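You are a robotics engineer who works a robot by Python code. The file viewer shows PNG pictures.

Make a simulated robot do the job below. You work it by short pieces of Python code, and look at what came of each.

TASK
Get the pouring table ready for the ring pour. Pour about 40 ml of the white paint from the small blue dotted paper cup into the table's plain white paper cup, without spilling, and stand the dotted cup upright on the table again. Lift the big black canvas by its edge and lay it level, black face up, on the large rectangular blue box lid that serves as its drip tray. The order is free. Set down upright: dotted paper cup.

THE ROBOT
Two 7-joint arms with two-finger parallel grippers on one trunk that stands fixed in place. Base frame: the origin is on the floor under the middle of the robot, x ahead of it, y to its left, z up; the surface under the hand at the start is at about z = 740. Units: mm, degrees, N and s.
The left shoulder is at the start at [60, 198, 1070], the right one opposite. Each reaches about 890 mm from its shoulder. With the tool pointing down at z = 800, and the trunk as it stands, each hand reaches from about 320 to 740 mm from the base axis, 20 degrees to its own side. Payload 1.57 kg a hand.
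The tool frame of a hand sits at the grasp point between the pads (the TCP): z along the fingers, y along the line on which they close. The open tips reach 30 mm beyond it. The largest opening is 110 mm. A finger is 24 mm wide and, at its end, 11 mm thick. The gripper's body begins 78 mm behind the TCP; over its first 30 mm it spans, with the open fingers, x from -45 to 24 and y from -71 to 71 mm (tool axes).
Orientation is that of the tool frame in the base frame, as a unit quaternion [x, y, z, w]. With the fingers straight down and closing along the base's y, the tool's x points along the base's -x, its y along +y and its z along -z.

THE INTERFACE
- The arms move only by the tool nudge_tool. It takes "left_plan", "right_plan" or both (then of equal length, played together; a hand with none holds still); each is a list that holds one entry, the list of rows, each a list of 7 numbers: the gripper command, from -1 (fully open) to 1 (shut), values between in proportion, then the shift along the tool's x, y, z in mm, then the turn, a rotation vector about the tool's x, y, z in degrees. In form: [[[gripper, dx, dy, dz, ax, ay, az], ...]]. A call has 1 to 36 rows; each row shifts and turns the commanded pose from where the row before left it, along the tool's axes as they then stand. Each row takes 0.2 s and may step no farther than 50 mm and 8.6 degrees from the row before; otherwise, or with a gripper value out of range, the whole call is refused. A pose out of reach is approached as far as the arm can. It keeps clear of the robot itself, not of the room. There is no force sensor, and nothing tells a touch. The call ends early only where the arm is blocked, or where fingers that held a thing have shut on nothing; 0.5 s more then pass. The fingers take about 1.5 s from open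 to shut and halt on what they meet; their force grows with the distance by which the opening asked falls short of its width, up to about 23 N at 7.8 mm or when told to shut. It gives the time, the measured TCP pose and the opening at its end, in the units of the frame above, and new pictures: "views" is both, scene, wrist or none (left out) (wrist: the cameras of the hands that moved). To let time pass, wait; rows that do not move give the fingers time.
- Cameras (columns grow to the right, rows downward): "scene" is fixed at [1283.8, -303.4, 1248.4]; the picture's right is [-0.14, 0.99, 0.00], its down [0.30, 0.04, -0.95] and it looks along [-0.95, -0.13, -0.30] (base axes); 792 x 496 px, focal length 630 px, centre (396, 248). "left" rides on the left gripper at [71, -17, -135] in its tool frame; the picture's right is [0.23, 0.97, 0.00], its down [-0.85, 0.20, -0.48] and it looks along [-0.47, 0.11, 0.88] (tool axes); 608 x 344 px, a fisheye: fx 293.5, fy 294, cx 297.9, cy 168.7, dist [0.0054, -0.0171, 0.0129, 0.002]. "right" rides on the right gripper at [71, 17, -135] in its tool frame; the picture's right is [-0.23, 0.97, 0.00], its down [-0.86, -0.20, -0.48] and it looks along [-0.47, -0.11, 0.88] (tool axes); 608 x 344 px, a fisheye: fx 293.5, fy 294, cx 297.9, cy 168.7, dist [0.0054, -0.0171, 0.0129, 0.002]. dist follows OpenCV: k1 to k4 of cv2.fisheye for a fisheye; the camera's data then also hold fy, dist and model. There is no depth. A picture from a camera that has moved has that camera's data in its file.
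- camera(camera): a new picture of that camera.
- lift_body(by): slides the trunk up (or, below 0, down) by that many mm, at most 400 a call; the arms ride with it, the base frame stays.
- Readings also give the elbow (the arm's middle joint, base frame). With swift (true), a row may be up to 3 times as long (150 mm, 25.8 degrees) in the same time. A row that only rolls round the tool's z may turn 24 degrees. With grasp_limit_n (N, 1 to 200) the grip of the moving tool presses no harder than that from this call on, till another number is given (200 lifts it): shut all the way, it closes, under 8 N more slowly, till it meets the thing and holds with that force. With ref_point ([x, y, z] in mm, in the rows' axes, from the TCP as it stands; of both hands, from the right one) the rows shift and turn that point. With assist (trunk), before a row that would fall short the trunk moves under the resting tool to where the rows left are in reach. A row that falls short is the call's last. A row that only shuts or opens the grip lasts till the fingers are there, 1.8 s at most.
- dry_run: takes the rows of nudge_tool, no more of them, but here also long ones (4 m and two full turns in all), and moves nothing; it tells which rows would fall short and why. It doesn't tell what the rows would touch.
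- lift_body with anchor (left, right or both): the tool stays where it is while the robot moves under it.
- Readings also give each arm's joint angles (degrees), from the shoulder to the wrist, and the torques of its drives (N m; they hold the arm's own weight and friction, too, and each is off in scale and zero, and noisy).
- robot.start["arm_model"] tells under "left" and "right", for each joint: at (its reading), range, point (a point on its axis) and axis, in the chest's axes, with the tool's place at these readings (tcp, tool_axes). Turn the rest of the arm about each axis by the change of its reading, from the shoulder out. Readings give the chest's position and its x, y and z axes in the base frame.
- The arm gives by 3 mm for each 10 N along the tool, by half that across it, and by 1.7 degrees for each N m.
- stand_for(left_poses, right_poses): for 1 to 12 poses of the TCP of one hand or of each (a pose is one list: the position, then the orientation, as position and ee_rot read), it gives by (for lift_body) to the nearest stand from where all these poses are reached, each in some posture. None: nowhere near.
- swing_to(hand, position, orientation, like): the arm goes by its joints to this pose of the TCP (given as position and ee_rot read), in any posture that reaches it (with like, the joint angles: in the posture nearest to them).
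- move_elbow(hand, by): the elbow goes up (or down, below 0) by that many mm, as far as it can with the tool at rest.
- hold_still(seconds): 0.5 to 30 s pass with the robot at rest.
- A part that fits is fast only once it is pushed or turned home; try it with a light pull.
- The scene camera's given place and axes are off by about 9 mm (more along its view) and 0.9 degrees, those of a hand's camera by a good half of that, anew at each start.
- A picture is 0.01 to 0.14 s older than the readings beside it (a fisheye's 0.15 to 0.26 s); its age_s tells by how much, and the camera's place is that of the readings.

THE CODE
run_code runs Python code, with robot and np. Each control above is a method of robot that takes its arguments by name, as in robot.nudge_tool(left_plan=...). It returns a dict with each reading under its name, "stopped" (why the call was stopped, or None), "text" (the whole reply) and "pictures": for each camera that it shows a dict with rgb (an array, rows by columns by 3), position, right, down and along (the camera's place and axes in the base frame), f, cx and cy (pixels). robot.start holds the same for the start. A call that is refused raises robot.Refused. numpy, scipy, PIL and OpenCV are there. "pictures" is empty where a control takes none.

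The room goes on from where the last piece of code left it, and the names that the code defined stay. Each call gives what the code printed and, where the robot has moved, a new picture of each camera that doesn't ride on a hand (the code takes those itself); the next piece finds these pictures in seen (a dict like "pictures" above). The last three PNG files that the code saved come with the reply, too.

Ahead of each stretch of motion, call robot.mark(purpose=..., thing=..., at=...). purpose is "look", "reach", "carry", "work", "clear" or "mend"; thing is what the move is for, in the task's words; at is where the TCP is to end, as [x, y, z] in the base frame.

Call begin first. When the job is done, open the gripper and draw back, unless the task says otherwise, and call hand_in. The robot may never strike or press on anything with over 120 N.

Request:
begin()

```text
The code runs in /workdir/runs/start0.
time: 0.0
left_position: [461.7, -18.9, 1084.0]
left_ee_rot: [0.0, 1.0, 0.001, 0.0]
left_width: 109.8
left_joint angles: [-54.0, 28.5, -24.7, 84.9, -5.7, 79.4, 32.5]
left_joint torques: [-6.18, -15.54, 1.08, -6.33, -0.08, 0.02, 0.16]
left_elbow: [173.9, 163.1, 1356.7]
right_position: [187.1, -577.7, 1076.6]
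right_ee_rot: [0.0, 1.0, 0.001, 0.0]
right_width: 110.2
right_joint angles: [78.9, -13.4, 11.1, 99.4, -5.1, 75.2, -67.2]
right_joint torques: [-0.79, -10.17, 1.14, -7.35, -0.08, -0.2, -0.19]
right_elbow: [62.3, -269.3, 1368.9]
trunk travel left (down, up): [-518.0, 72.0]
chest position: [1.1, -1.3, 1069.3]
chest axes: [[1.0, 0.0002, -0.0009], [-0.0002, 1.0, 0.0012], [0.0009, -0.0012, 1.0]]
at 0 s; pictures: scene
```

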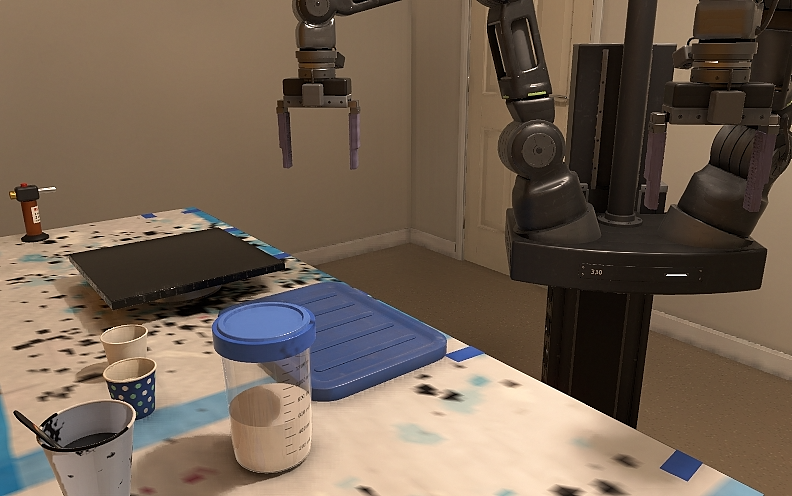

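```python
from PIL import Image
import cv2, json
print(robot.start.keys())
print(robot.start['arm_model'])
pics={}
for c in ['scene','left','right']:
    r=robot.camera(camera=c)
    p=r['pictures'][c]; pics[c]=p
    print(c,{k:v for k,v in p.items() if k!='rgb'})
    im=Image.fromarray(p['rgb']); im=im.resize((im.width*2,im.height*2),Image.LANCZOS); im.save(f'{c}0.png')
print(r['text'])
```

```text
dict_keys(['stopped', 'text', 'time', 'left_position', 'left_ee_rot', 'left_width', 'left_joint angles', 'left_joint torques', 'left_elbow', 'right_position', 'right_ee_rot', 'right_width', 'right_joint angles', 'right_joint torques', 'right_elbow', 'trunk travel left (down, up)', 'chest position', 'chest axes', 'pictures', 'arm_model'])
{'left': {'at': [-54.0, 28.47, -24.72, 84.87, -5.72, 79.39, 32.5], 'range': [[-129.0, 129.0], [-84.0, 118.0], [-147.0, 147.0], [2.0, 147.0], [-164.0, 164.0], [-81.0, 81.0], [-172.0, 172.0]], 'point': [[59.2, 144.6, -150.4], [59.1, 199.7, 0.1], [84.9, 194.2, 88.6], [174.3, 162.4, 285.5], [270.6, 105.3, 301.4], [459.6, -15.0, 260.0], [459.8, -15.1, 190.0]], 'axis': [[-0.0008, 0.344, 0.939], [0.8093, 0.5518, -0.2015], [-0.2794, 0.0598, -0.9583], [0.5189, 0.8491, -0.0983], [-0.8296, 0.528, 0.1815], [0.5369, 0.8437, -0.0003], [-0.0021, 0.0017, 1.0]], 'slides': [False, False, False, False, False, False, False], 'tcp': [460.2, -15.4, 17.0], 'tool_axes': [[-1.0, -0.0004, -0.0021], [-0.0004, 1.0, -0.0017], [0.0021, -0.0017, -1.0]]}, 'right': {'at': [78.94, -13.35, 11.11, 99.35, -5.1, 75.18, -67.21], 'range': [[-129.0, 129.0], [-84.0, 118.0], [-147.0, 147.0], [2.0, 147.0], [-164.0, 164.0], [-81.0, 81.0], [-172.0, 172.0]], 'point': [[59.2, -142.4, -150.1], [59.1, -197.1, 0.5], [54.9, -208.2, 92.2], [58.6, -267.3, 302.6], [99.3, -372.5, 310.1], [184.7,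 -575.6, 252.2], [184.8, -575.7, 182.2]], 'axis': [[0.0008, 0.3418, -0.9398], [0.9814, 0.1803, 0.0664], [-0.0452, -0.1196, 0.9918], [0.927, 0.365, 0.0862], [0.3747, -0.8916, -0.2543], [0.9219, 0.3874, 0.0003], [0.0009, -0.0013, -1.0]], 'slides': [False, False, False, False, False, False, False], 'tcp': [184.9, -575.9, 9.2], 'tool_axes': [[-1.0, 0.0, -0.0009], [0.0, 1.0, -0.0013], [0.0009, -0.0013, -1.0]]}}
scene {'position': array([1283.8, -303.4, 1248.4]), 'right': array([-0.1374,  0.9905,  0.    ]), 'down': array([ 0.2951,  0.0409, -0.9546]), 'along': array([-0.9455, -0.1311, -0.298 ]), 'f': 630.4, 'cx': 396.0, 'cy': 248.0, 'age_s': 0.121}
left {'position': array([ 390.9,  -34.6, 1220.9]), 'right': array([-0.2282,  0.9736,  0.    ]), 'down': array([0.8547, 0.2004, 0.4789]), 'along': array([ 0.4663,  0.1093, -0.8779]), 'f': 293.5, 'cx': 297.9, 'cy': 168.7, 'fy': 294.0, 'dist': array([ 0.0054, -0.0171,  0.0129,  0.002 ]), 'model': 'fisheye', 'age_s': 0.203}
right {'position': array([ 116. , -562.5, 1212.4]), 'right': array([0.228 , 0.9737, 0.0013]), 'down': array([ 0.8561, -0.2011,  0.476 ]), 'along': array([ 0.4638, -0.1074, -0.8794]), 'f': 293.5, 'cx': 297.9, 'cy': 168.7, 'fy': 294.0, 'dist': array([ 0.0054, -0.0171,  0.0129,  0.002 ]), 'model': 'fisheye', 'age_s': 0.155}
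taken
at 0 s; pictures: scene0.png, left0.png, right0.png
```

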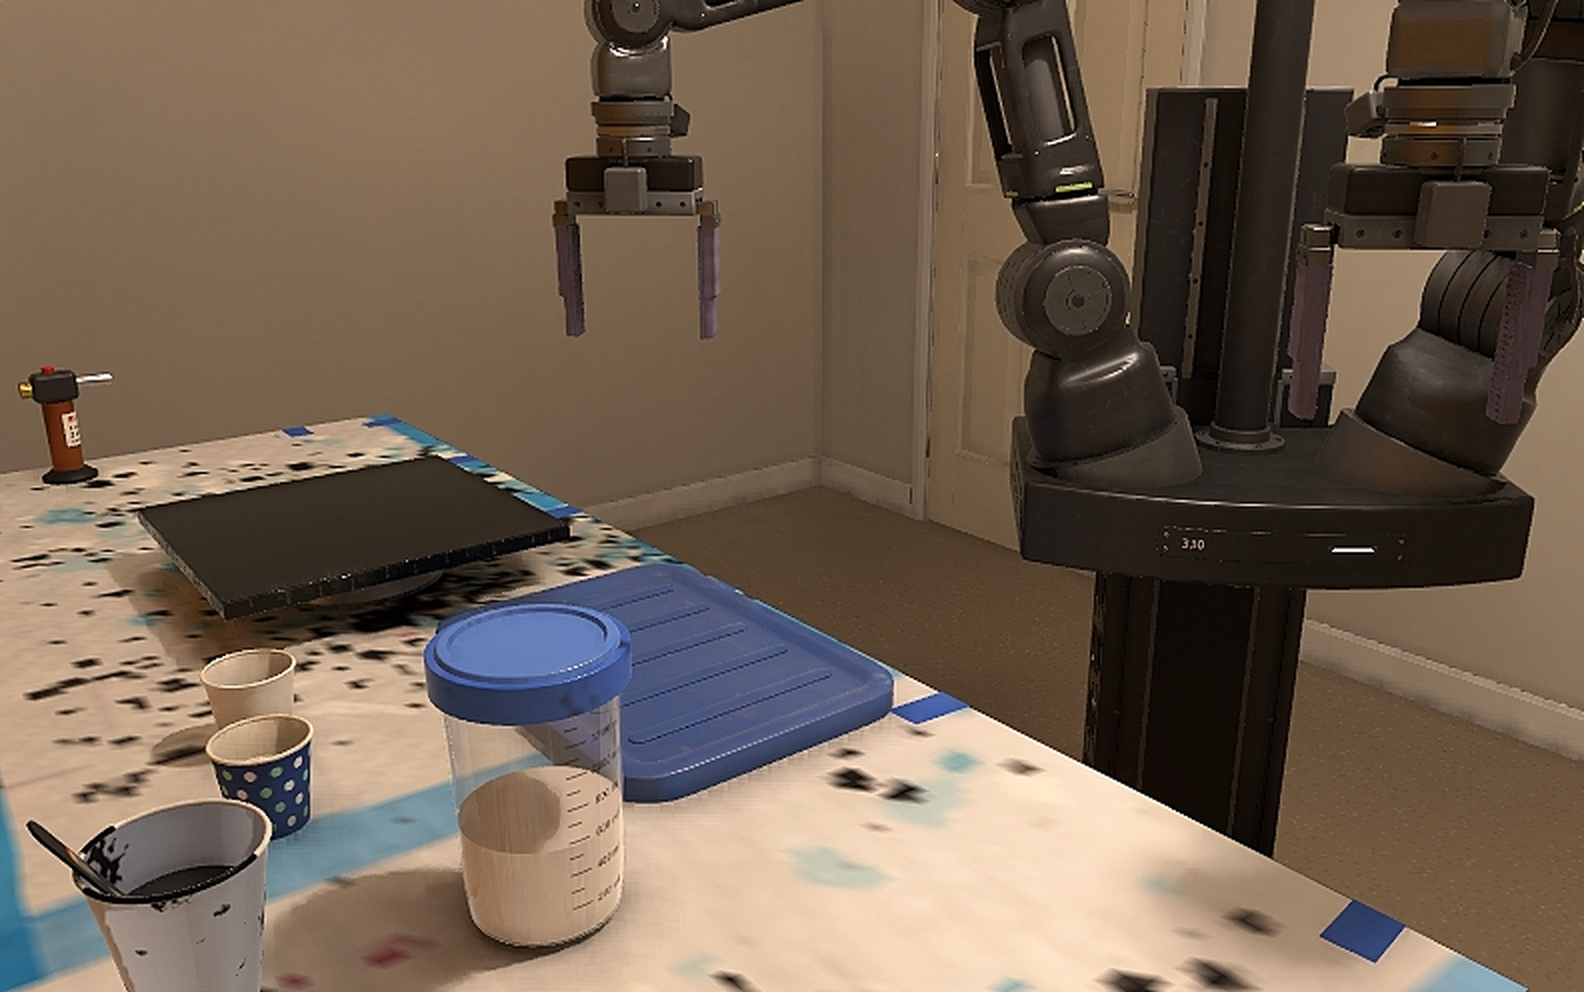

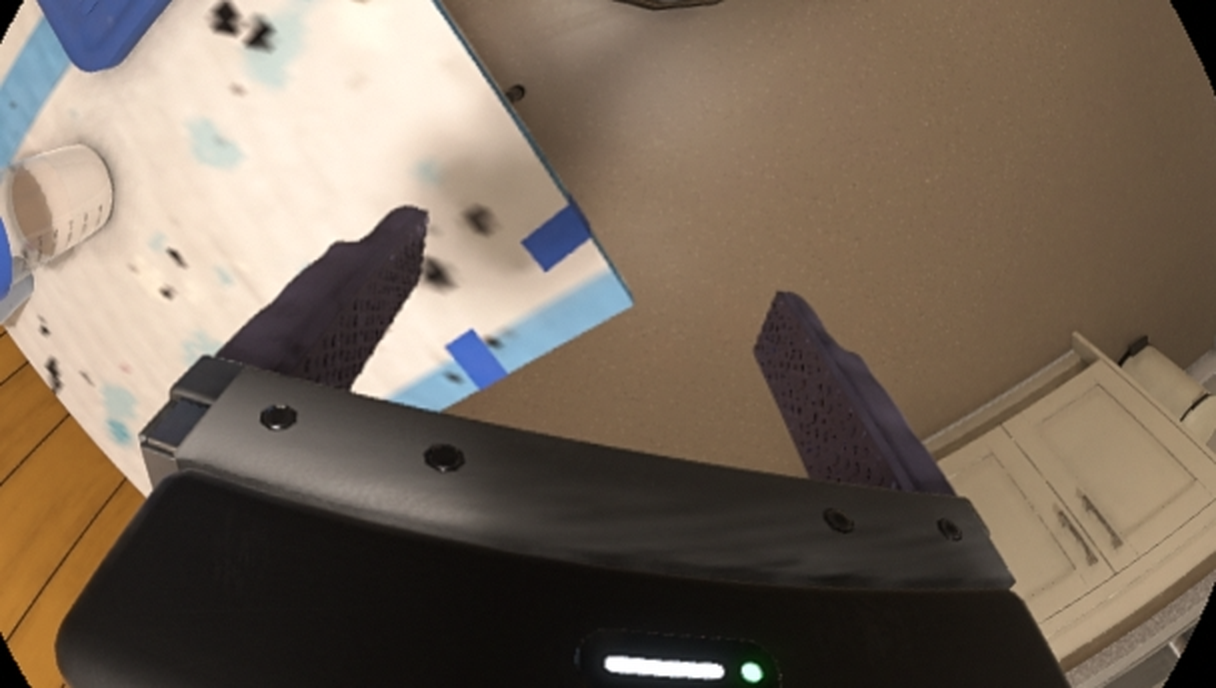

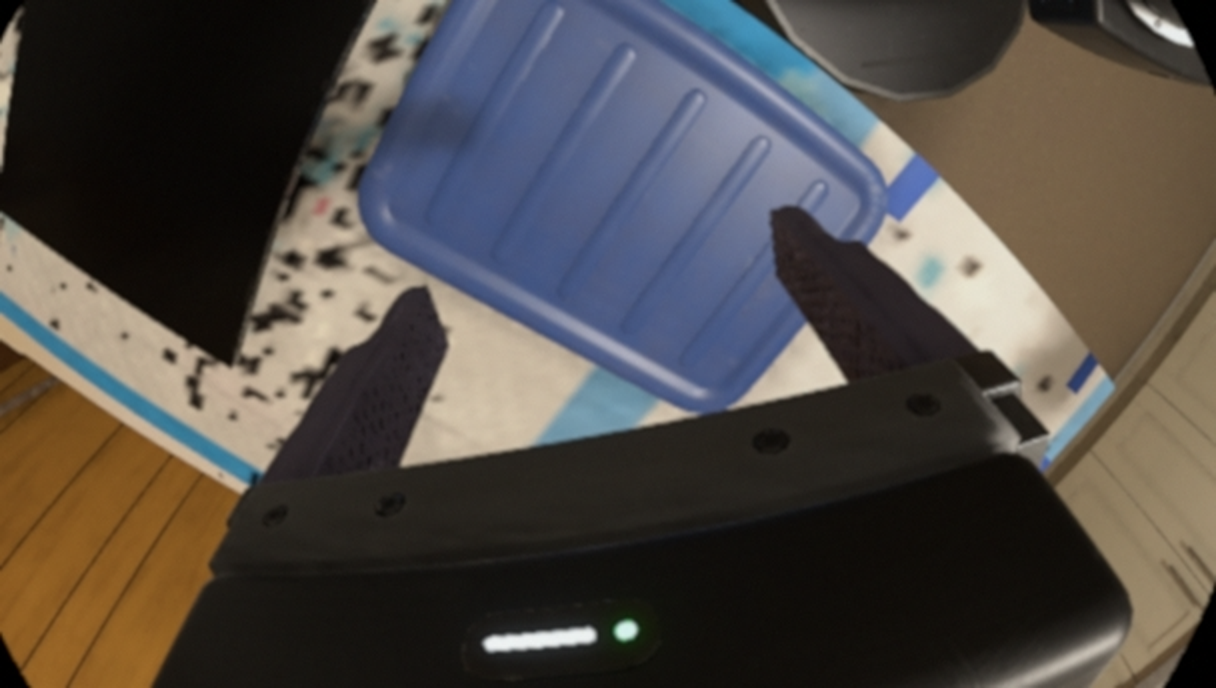

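```python
from scipy.spatial.transform import Rotation as Rot, Slerp
from scipy.optimize import least_squares
from PIL import ImageDraw
def Rc(p): return np.array([p['right'],p['down'],p['along']]).T
def proj(p,P):
    P=np.asarray(P,float); q=(P-p['position'])@Rc(p)
    x,y,z=q[...,0],q[...,1],q[...,2]
    if p.get('model')=='fisheye':
        r=np.hypot(x,y); th=np.arctan2(r,z); k=p['dist']
        td=th*(1+k[0]*th**2+k[1]*th**4+k[2]*th**6+k[3]*th**8)
        s=td/np.maximum(r,1e-9)
        return np.stack([p['cx']+p['f']*x*s,p['cy']+p['fy']*y*s],-1)
    z=np.where(z>1,z,1e-3)
    return np.stack([p['cx']+p['f']*x/z,p['cy']+p['f']*y/z],-1)
def ray(p,uv):
    uv=np.asarray(uv,float)
    if p.get('model')=='fisheye':
        a=(uv[...,0]-p['cx'])/p['f']; b=(uv[...,1]-p['cy'])/p['fy']; td=np.hypot(a,b); th=td.copy(); k=p['dist']
        for i in range(12):
            f=th*(1+k[0]*th**2+k[1]*th**4+k[2]*th**6+k[3]*th**8)-td
            th=th-f/(1+3*k[0]*th**2+5*k[1]*th**4+7*k[2]*th**6+9*k[3]*th**8)
        s=np.sin(th)/np.maximum(td,1e-9)
        d=np.stack([a*s,b*s,np.cos(th)],-1)
    else:
        d=np.stack([(uv[...,0]-p['cx'])/p['f'],(uv[...,1]-p['cy'])/p['f'],np.ones(uv.shape[:-1])],-1)
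    d=d@Rc(p).T
    return d/np.linalg.norm(d,axis=-1,keepdims=True)
def onz(p,uv,z):
    d=ray(p,uv); t=(z-p['position'][2])/d[...,2]
    return p['position']+d*t[...,None]
def tri(obs):
    A=np.zeros((3,3));b=np.zeros(3)
    for p,uv in obs:
        d=ray(p,uv);M=np.eye(3)-np.outer(d,d);A+=M;b+=M@p['position']
    X=np.linalg.solve(A,b)
    return X,[np.round(proj(p,X)-uv,1) for p,uv in obs]
def ortho(p,z,xr=(-300,1000),yr=(-1500,200),s=0.7,grid=100):
    xs=np.arange(xr[1],xr[0],-1/s); ys=np.arange(yr[1],yr[0],-1/s)
    X,Y=np.meshgrid(xs,ys,indexing='ij')
    uv=proj(p,np.stack([X,Y,np.full_like(X,z)],-1)).astype(np.float32)
    im=cv2.remap(p['rgb'],uv[...,0],uv[...,1],cv2.INTER_CUBIC)
    im=Image.fromarray(im); d=ImageDraw.Draw(im)
    for x in range(int(np.ceil(xr[0]/grid))*grid,int(xr[1]),grid):
        r=(xr[1]-x)*s; d.line([(0,r),(im.width,r)],fill=(0,255,0),width=1); d.text((2,r),str(x),fill=(255,255,0))
    for y in range(int(np.ceil(yr[0]/grid))*grid,int(yr[1]),grid):
        c=(yr[1]-y)*s; d.line([(c,0),(c,im.height)],fill=(0,255,0),width=1); d.text((c+2,2),str(y),fill=(255,255,0))
    return im
def crop(p,box,s,name,pts=None,gamma=1.0,grid=None):
    a=p['rgb']
    if gamma!=1: a=(255*(a/255.)**gamma).astype(np.uint8)
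    im=Image.fromarray(a).crop(box); im=im.resize((im.width*s,im.height*s),Image.BICUBIC)
    d=ImageDraw.Draw(im)
    if grid:
        for u in range(-(-box[0]//grid)*grid,box[2],grid):
            c=(u+0.5-box[0])*s; d.line([(c,0),(c,8)],fill=(0,255,0)); d.text((c+2,8),str(u),fill=(0,255,0))
        for v in range(-(-box[1]//grid)*grid,box[3],grid):
            c=(v+0.5-box[1])*s; d.line([(0,c),(8,c)],fill=(0,255,0)); d.text((10,c-4),str(v),fill=(0,255,0))
    if pts is not None:
        for u,v in np.asarray(pts).reshape(-1,2):
            c,r=(u+0.5-box[0])*s,(v+0.5-box[1])*s; d.ellipse([c-1,r-1,c+1,r+1],fill=(255,0,0))
    if name: im.save(name)
    return im
for c in pics: ortho(pics[c],740).save(f'o_{c}.png')
```

```text
at 0 s; pictures: o_scene.png, o_left.png, o_right.png
```

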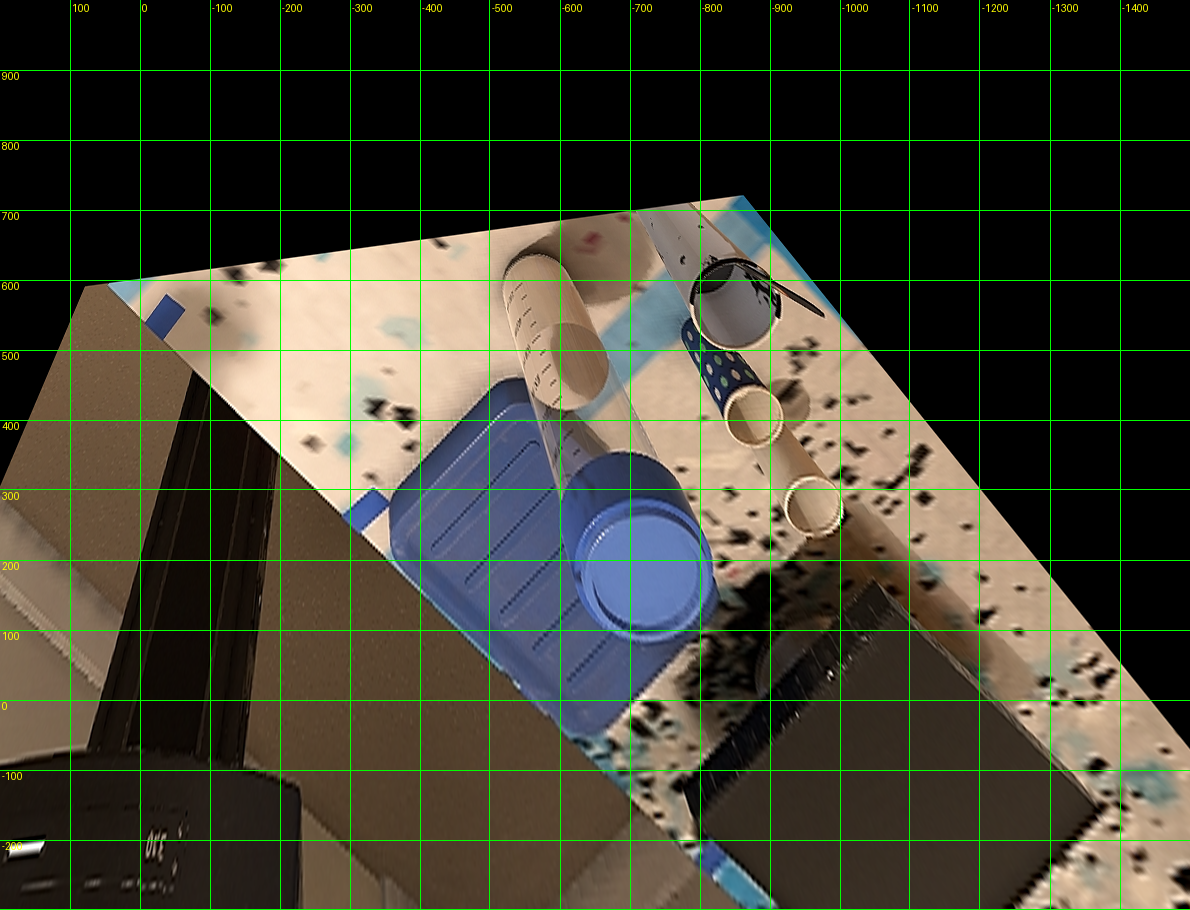

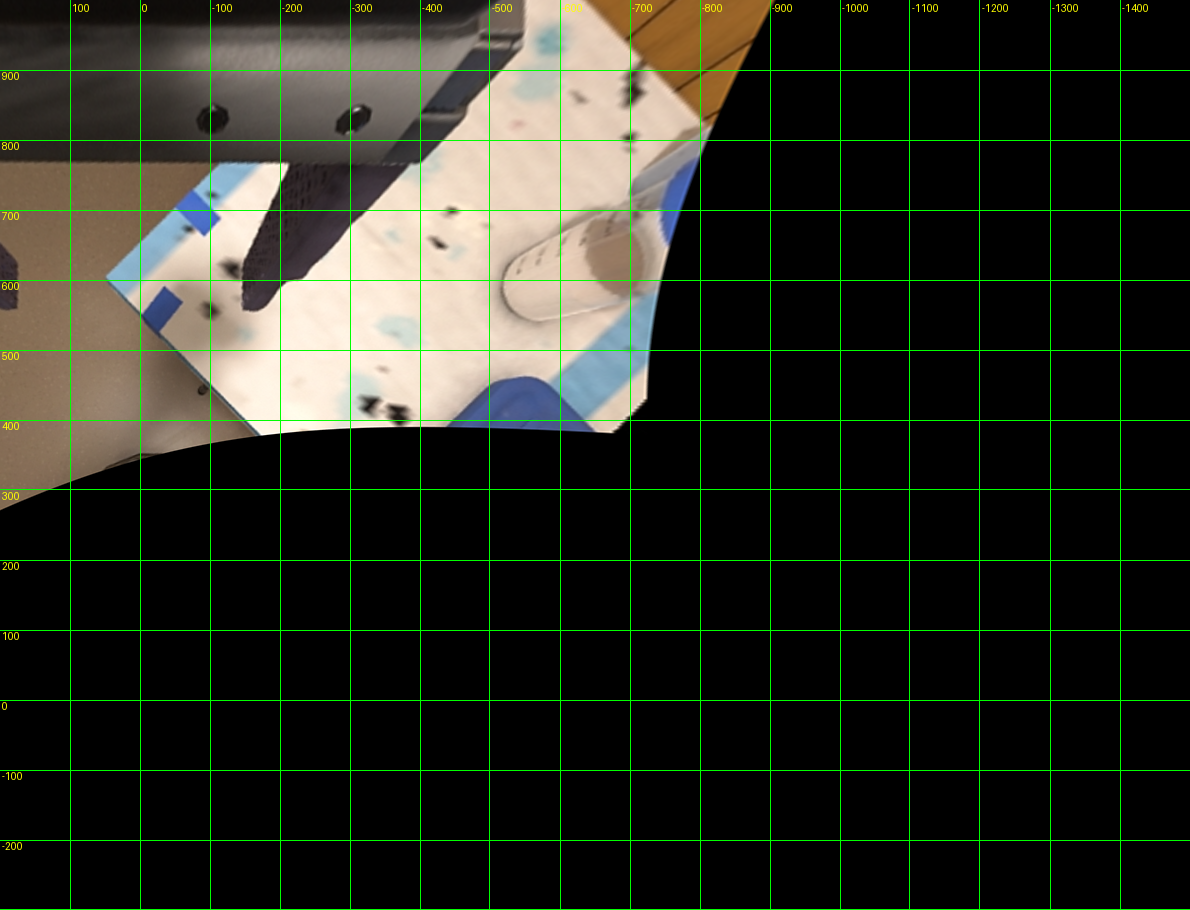

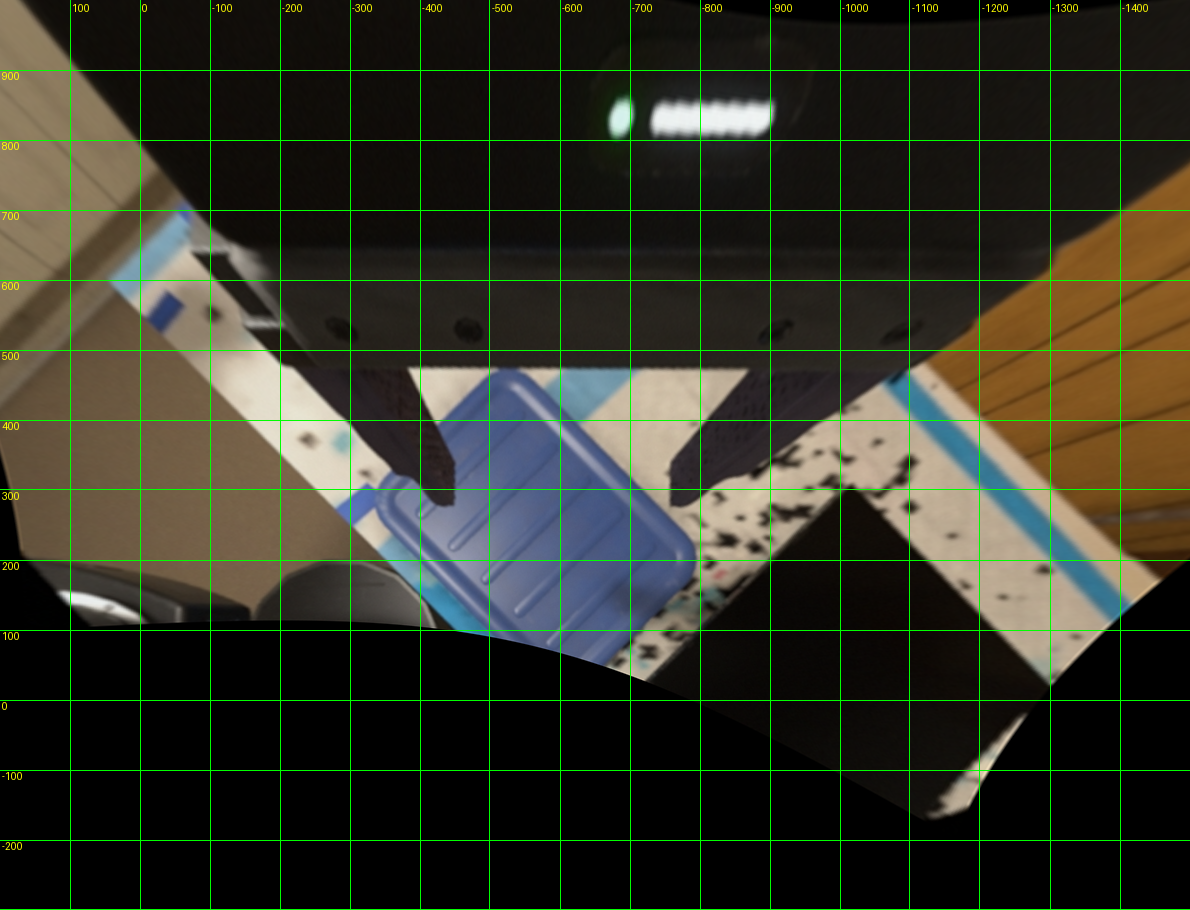

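```python
def avgpic(c,n=6):
    ps=[robot.camera(camera=c)['pictures'][c] for i in range(n)]
    p=dict(ps[0]); p['rgb']=np.mean([q['rgb'].astype(float) for q in ps],0).round().astype(np.uint8); return p
S0=avgpic('scene'); L0=avgpic('left'); R0=avgpic('right')
crop(S0,(50,200,330,350),5,'a.png',gamma=0.55,grid=20)
crop(S0,(70,310,190,430),8,'b.png',grid=10)
crop(S0,(200,260,480,420),5,'c.png',gamma=0.8,grid=20)
print(robot.camera(camera='scene')['text'])
```

```text
taken
at 0 s; pictures: a.png, b.png, c.png
```

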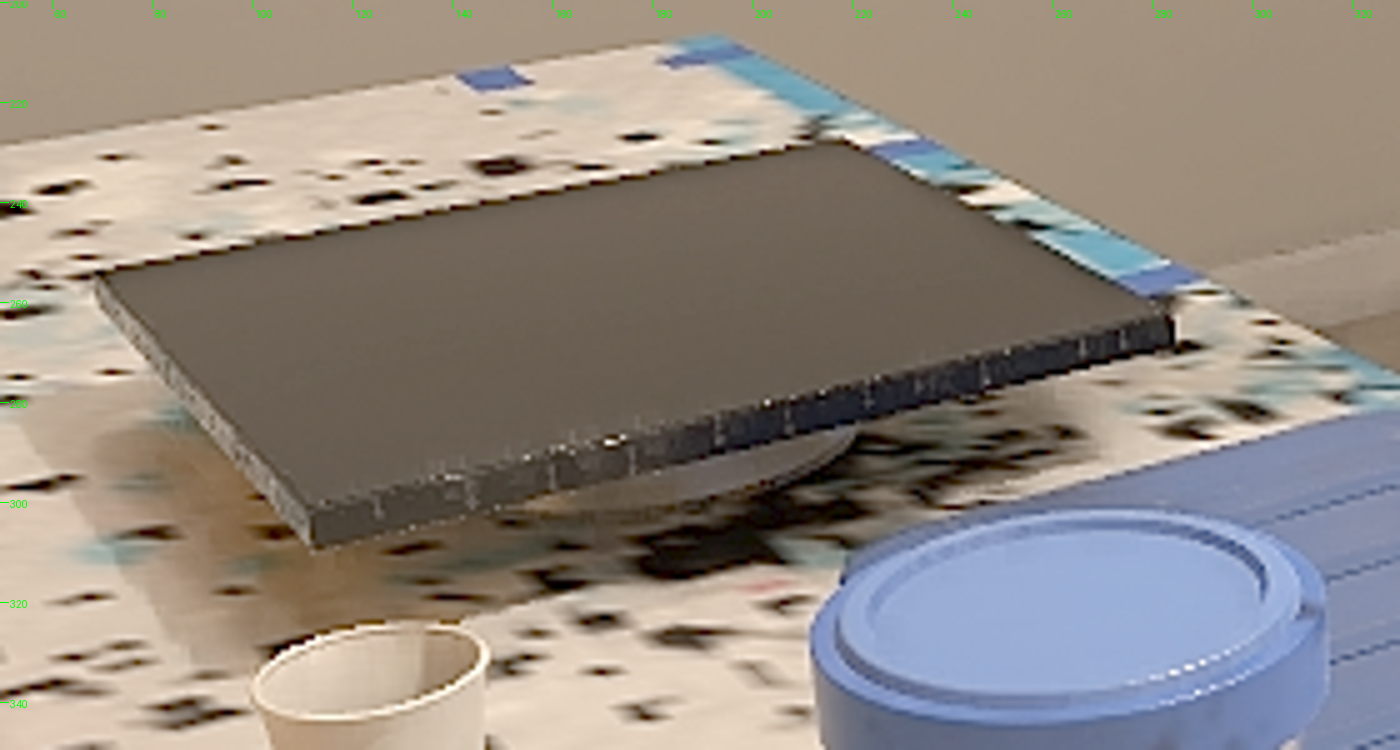

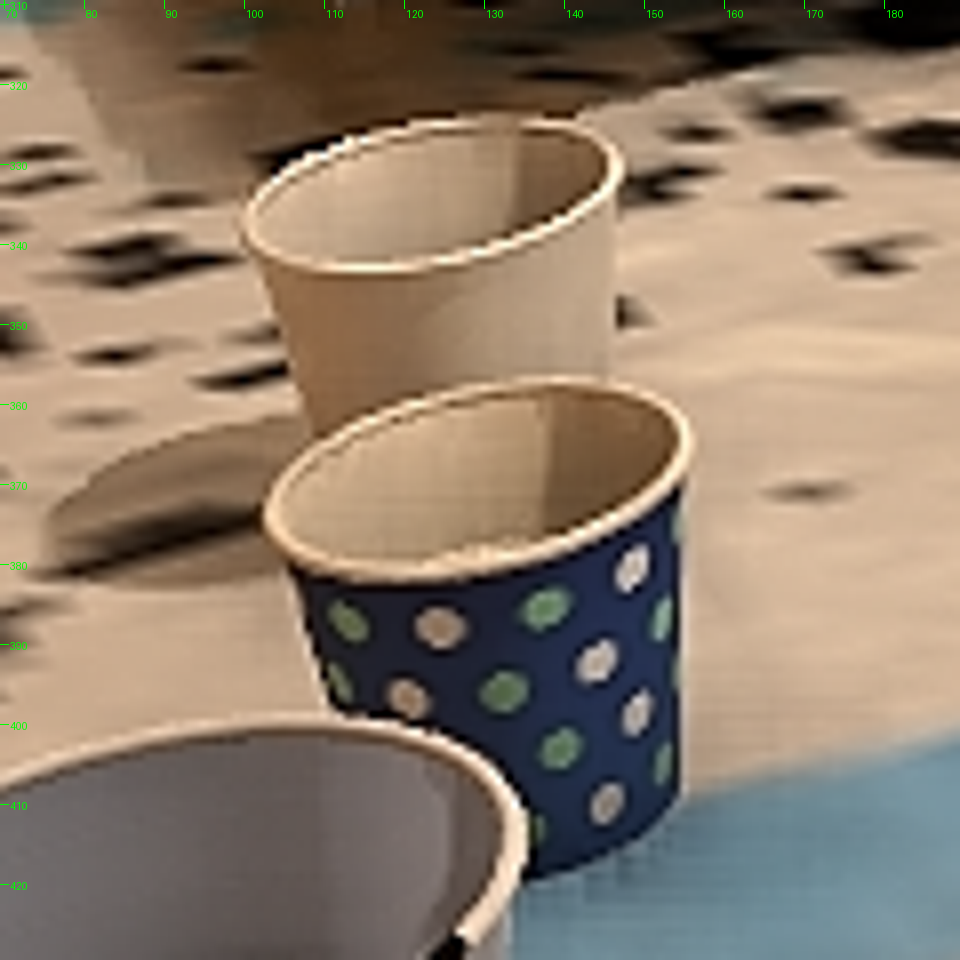

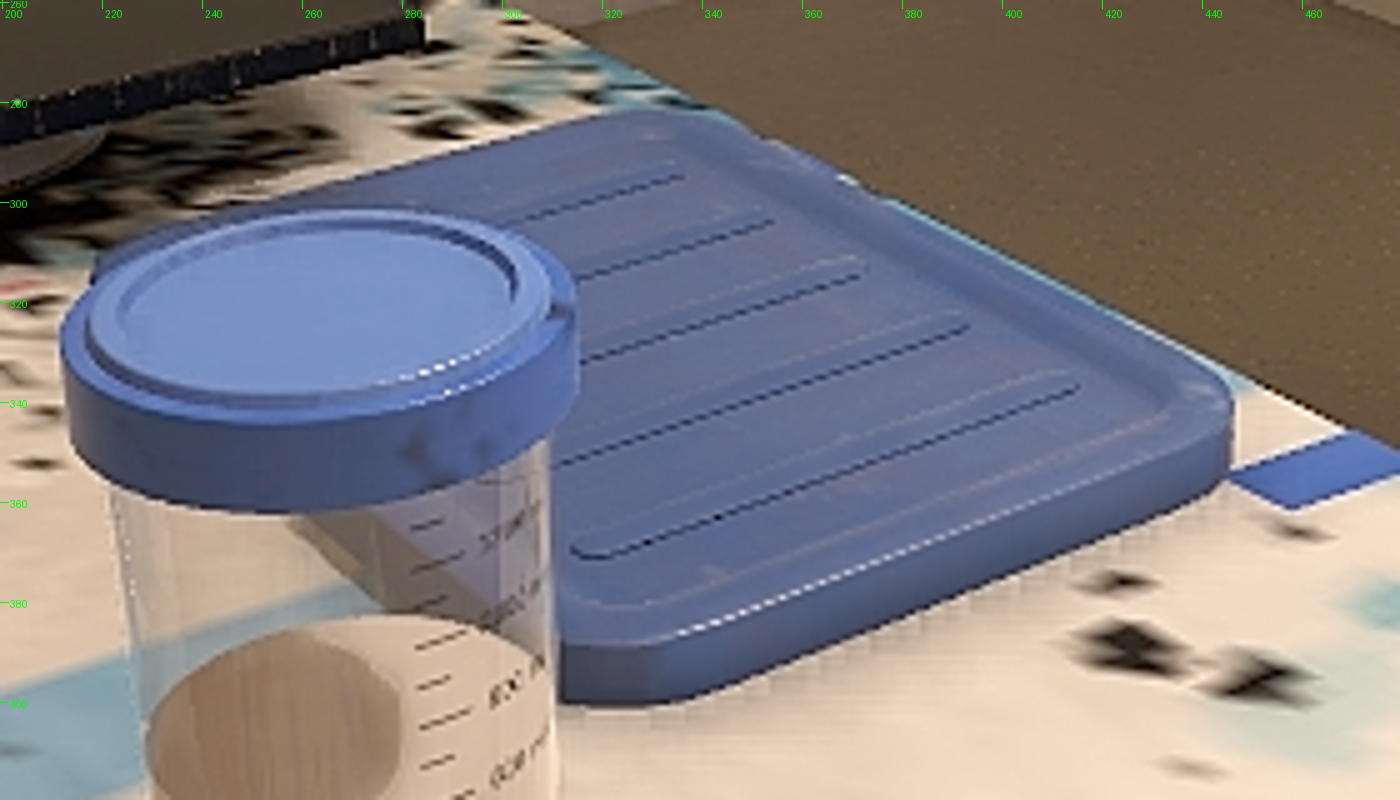

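```python
print(tri([(S0,np.array([111.5,301.0])),(R0,np.array([116.0,183.0]))]))
for z in (780,790,800,810):
    C=onz(S0,np.array([[111.5,301],[284,261.5],[217.5,227.3],[68,254]]),z)
    print(z,C.round(0).tolist(),[round(np.linalg.norm(C[i]-C[(i+1)%4])) for i in range(4)])
crop(R0,(0,0,300,250),4,'a.png',gamma=0.6,grid=20)
crop(R0,(300,0,608,250),4,'b.png',gamma=0.8,grid=20)
crop(S0,(260,60,792,230),3,'c.png',gamma=0.7,grid=20)
```

```text
(array([ 286.84769509, -963.89199034,  803.65927727]), [array([3.8, 3.1]), array([-3.3,  2.8])])
780 [[220.0, -1015.0, 780.0], [-62.0, -754.0, 780.0], [-326.0, -1029.0, 780.0], [-45.0, -1289.0, 780.0]] [385, 381, 383, 381]
790 [[243.0, -1000.0, 790.0], [-33.0, -744.0, 790.0], [-291.0, -1013.0, 790.0], [-17.0, -1268.0, 790.0]] [376, 373, 375, 373]
800 [[266.0, -985.0, 800.0], [-4.0, -735.0, 800.0], [-257.0, -998.0, 800.0], [12.0, -1247.0, 800.0]] [368, 365, 366, 365]
810 [[289.0, -969.0, 810.0], [24.0, -725.0, 810.0], [-223.0, -982.0, 810.0], [40.0, -1226.0, 810.0]] [360, 357, 358, 357]
at 0 s; pictures: a.png, b.png, c.png
```

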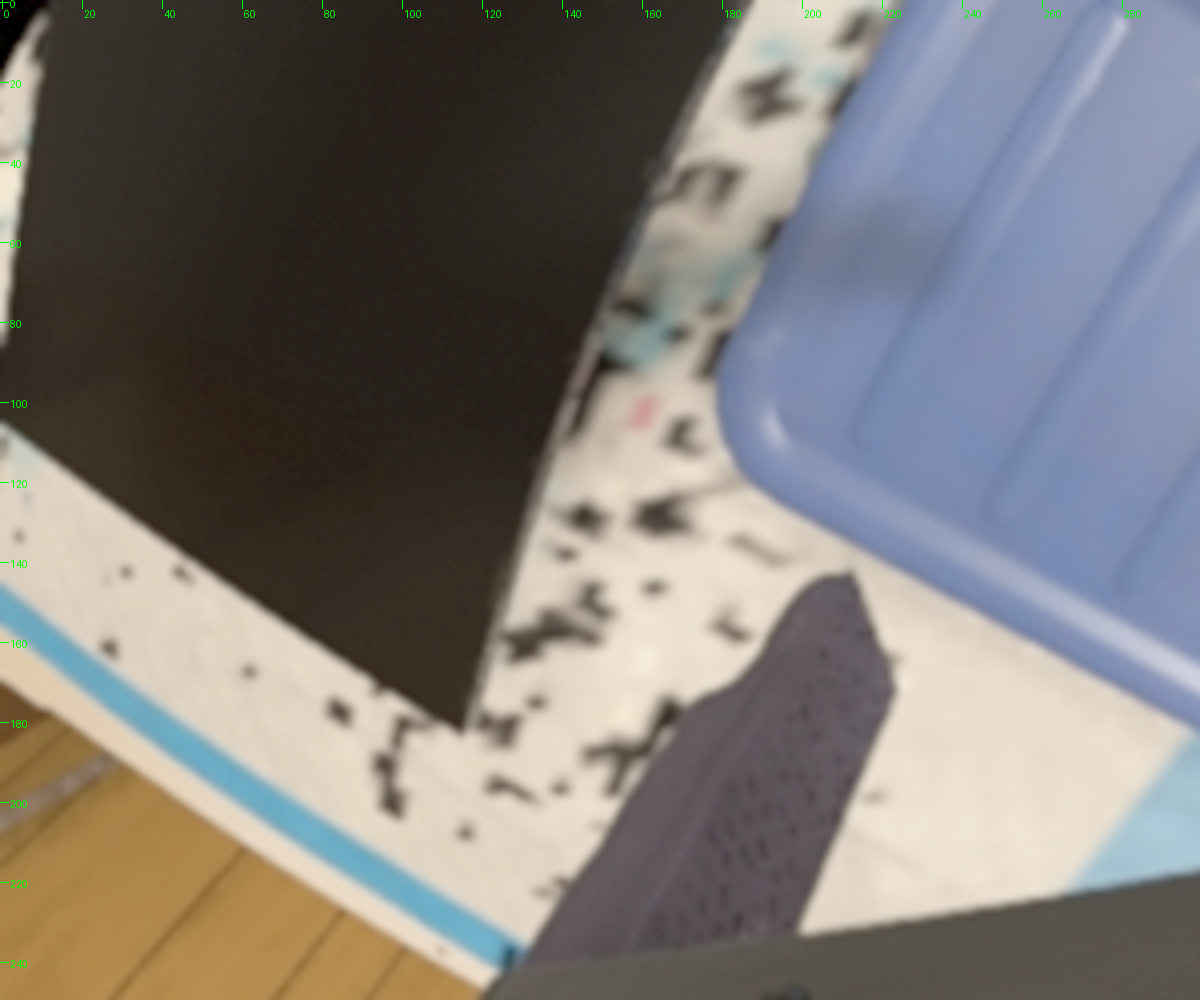

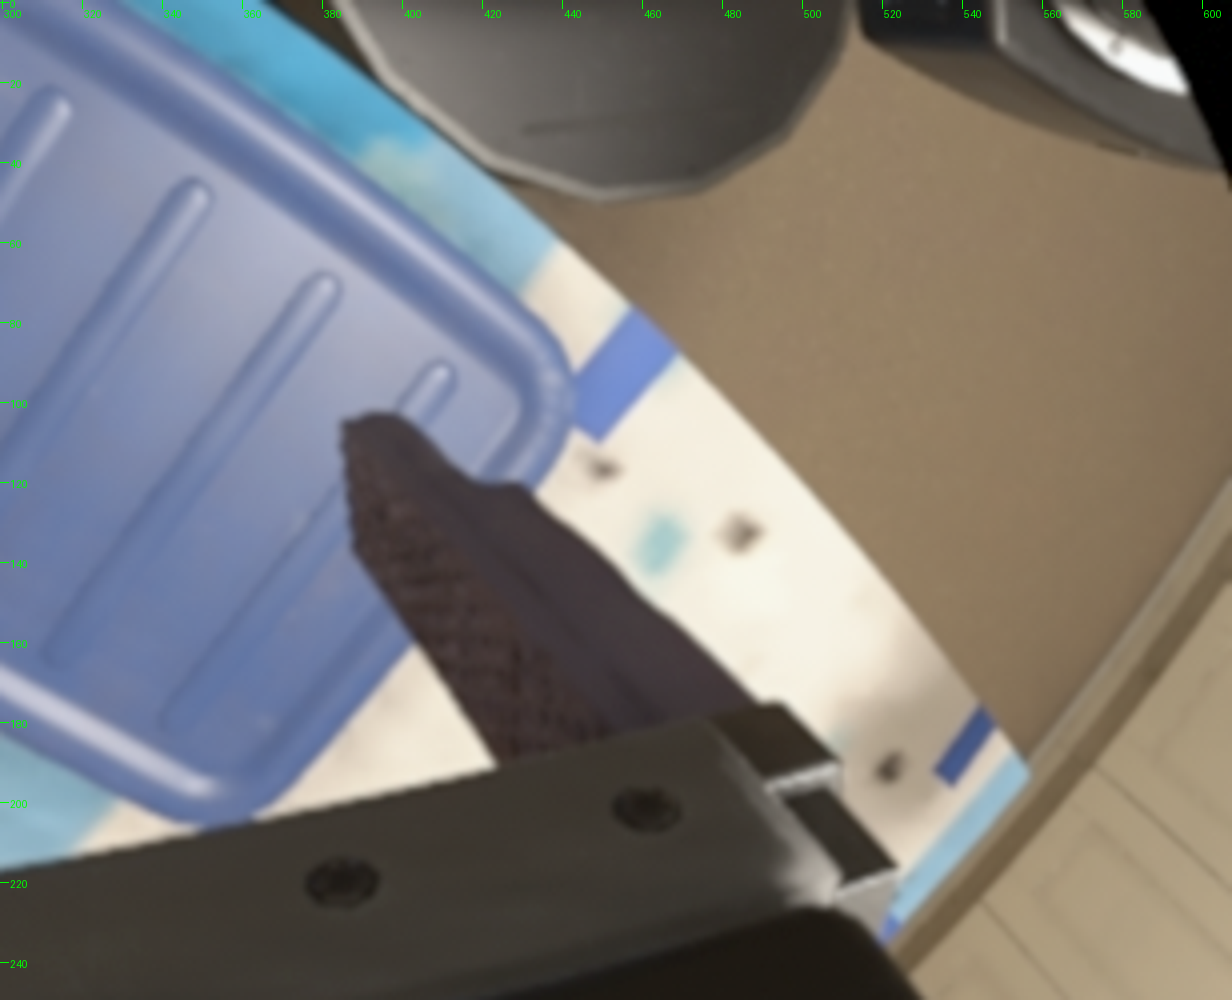

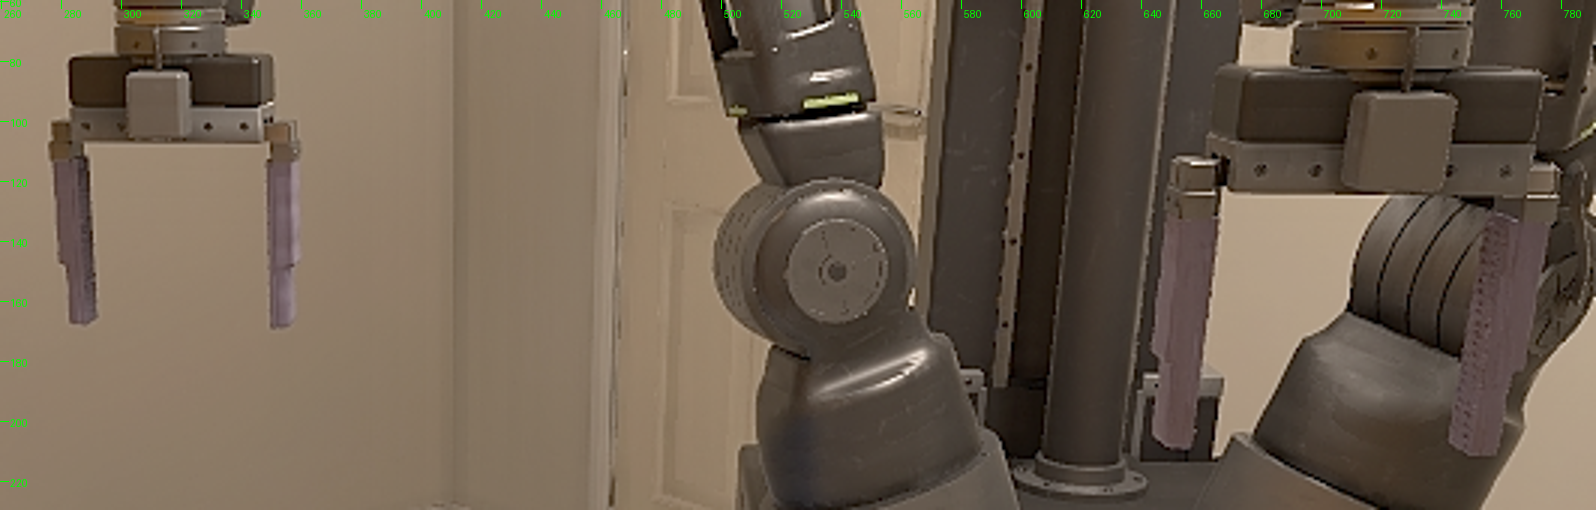

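```python
def Tq(pos,q): return np.array(pos,float),Rot.from_quat(q).as_matrix()
st=robot.start
for h in ('right','left'):
    p,R=Tq(st[h+'_position'],st[h+'_ee_rot'])
    for sy in (-1,1):
        print(h,proj(S0,p+R@np.array([0,sy*60.5,30])).round(1), proj(R0 if h=='right' else L0, np.array([p+R@np.array([sx*12,sy*55,30]) for sx in (1,-1)])).round(1).tolist())
a=ortho(S0,740,(-100,500),(-1400,-650),1.6,grid=1000); b=ortho(R0,740,(-100,500),(-1400,-650),1.6,grid=1000)
a.save('a.png'); b.save('b.png')
crop(S0,(400,330,792,496),4,'c.png',grid=20)
```

```text
right [296.1 168.1] [[211.3, 146.2], [223.7, 178.1]]
right [361.8 169.6] [[384.5, 108.2], [388.6, 143.9]]
left [658.  210.6] [[212.5, 106.4], [208.4, 141.9]]
left [758.9 213.7] [[384.8, 144.5], [372.4, 176.3]]
at 0 s; pictures: a.png, b.png, c.png
```

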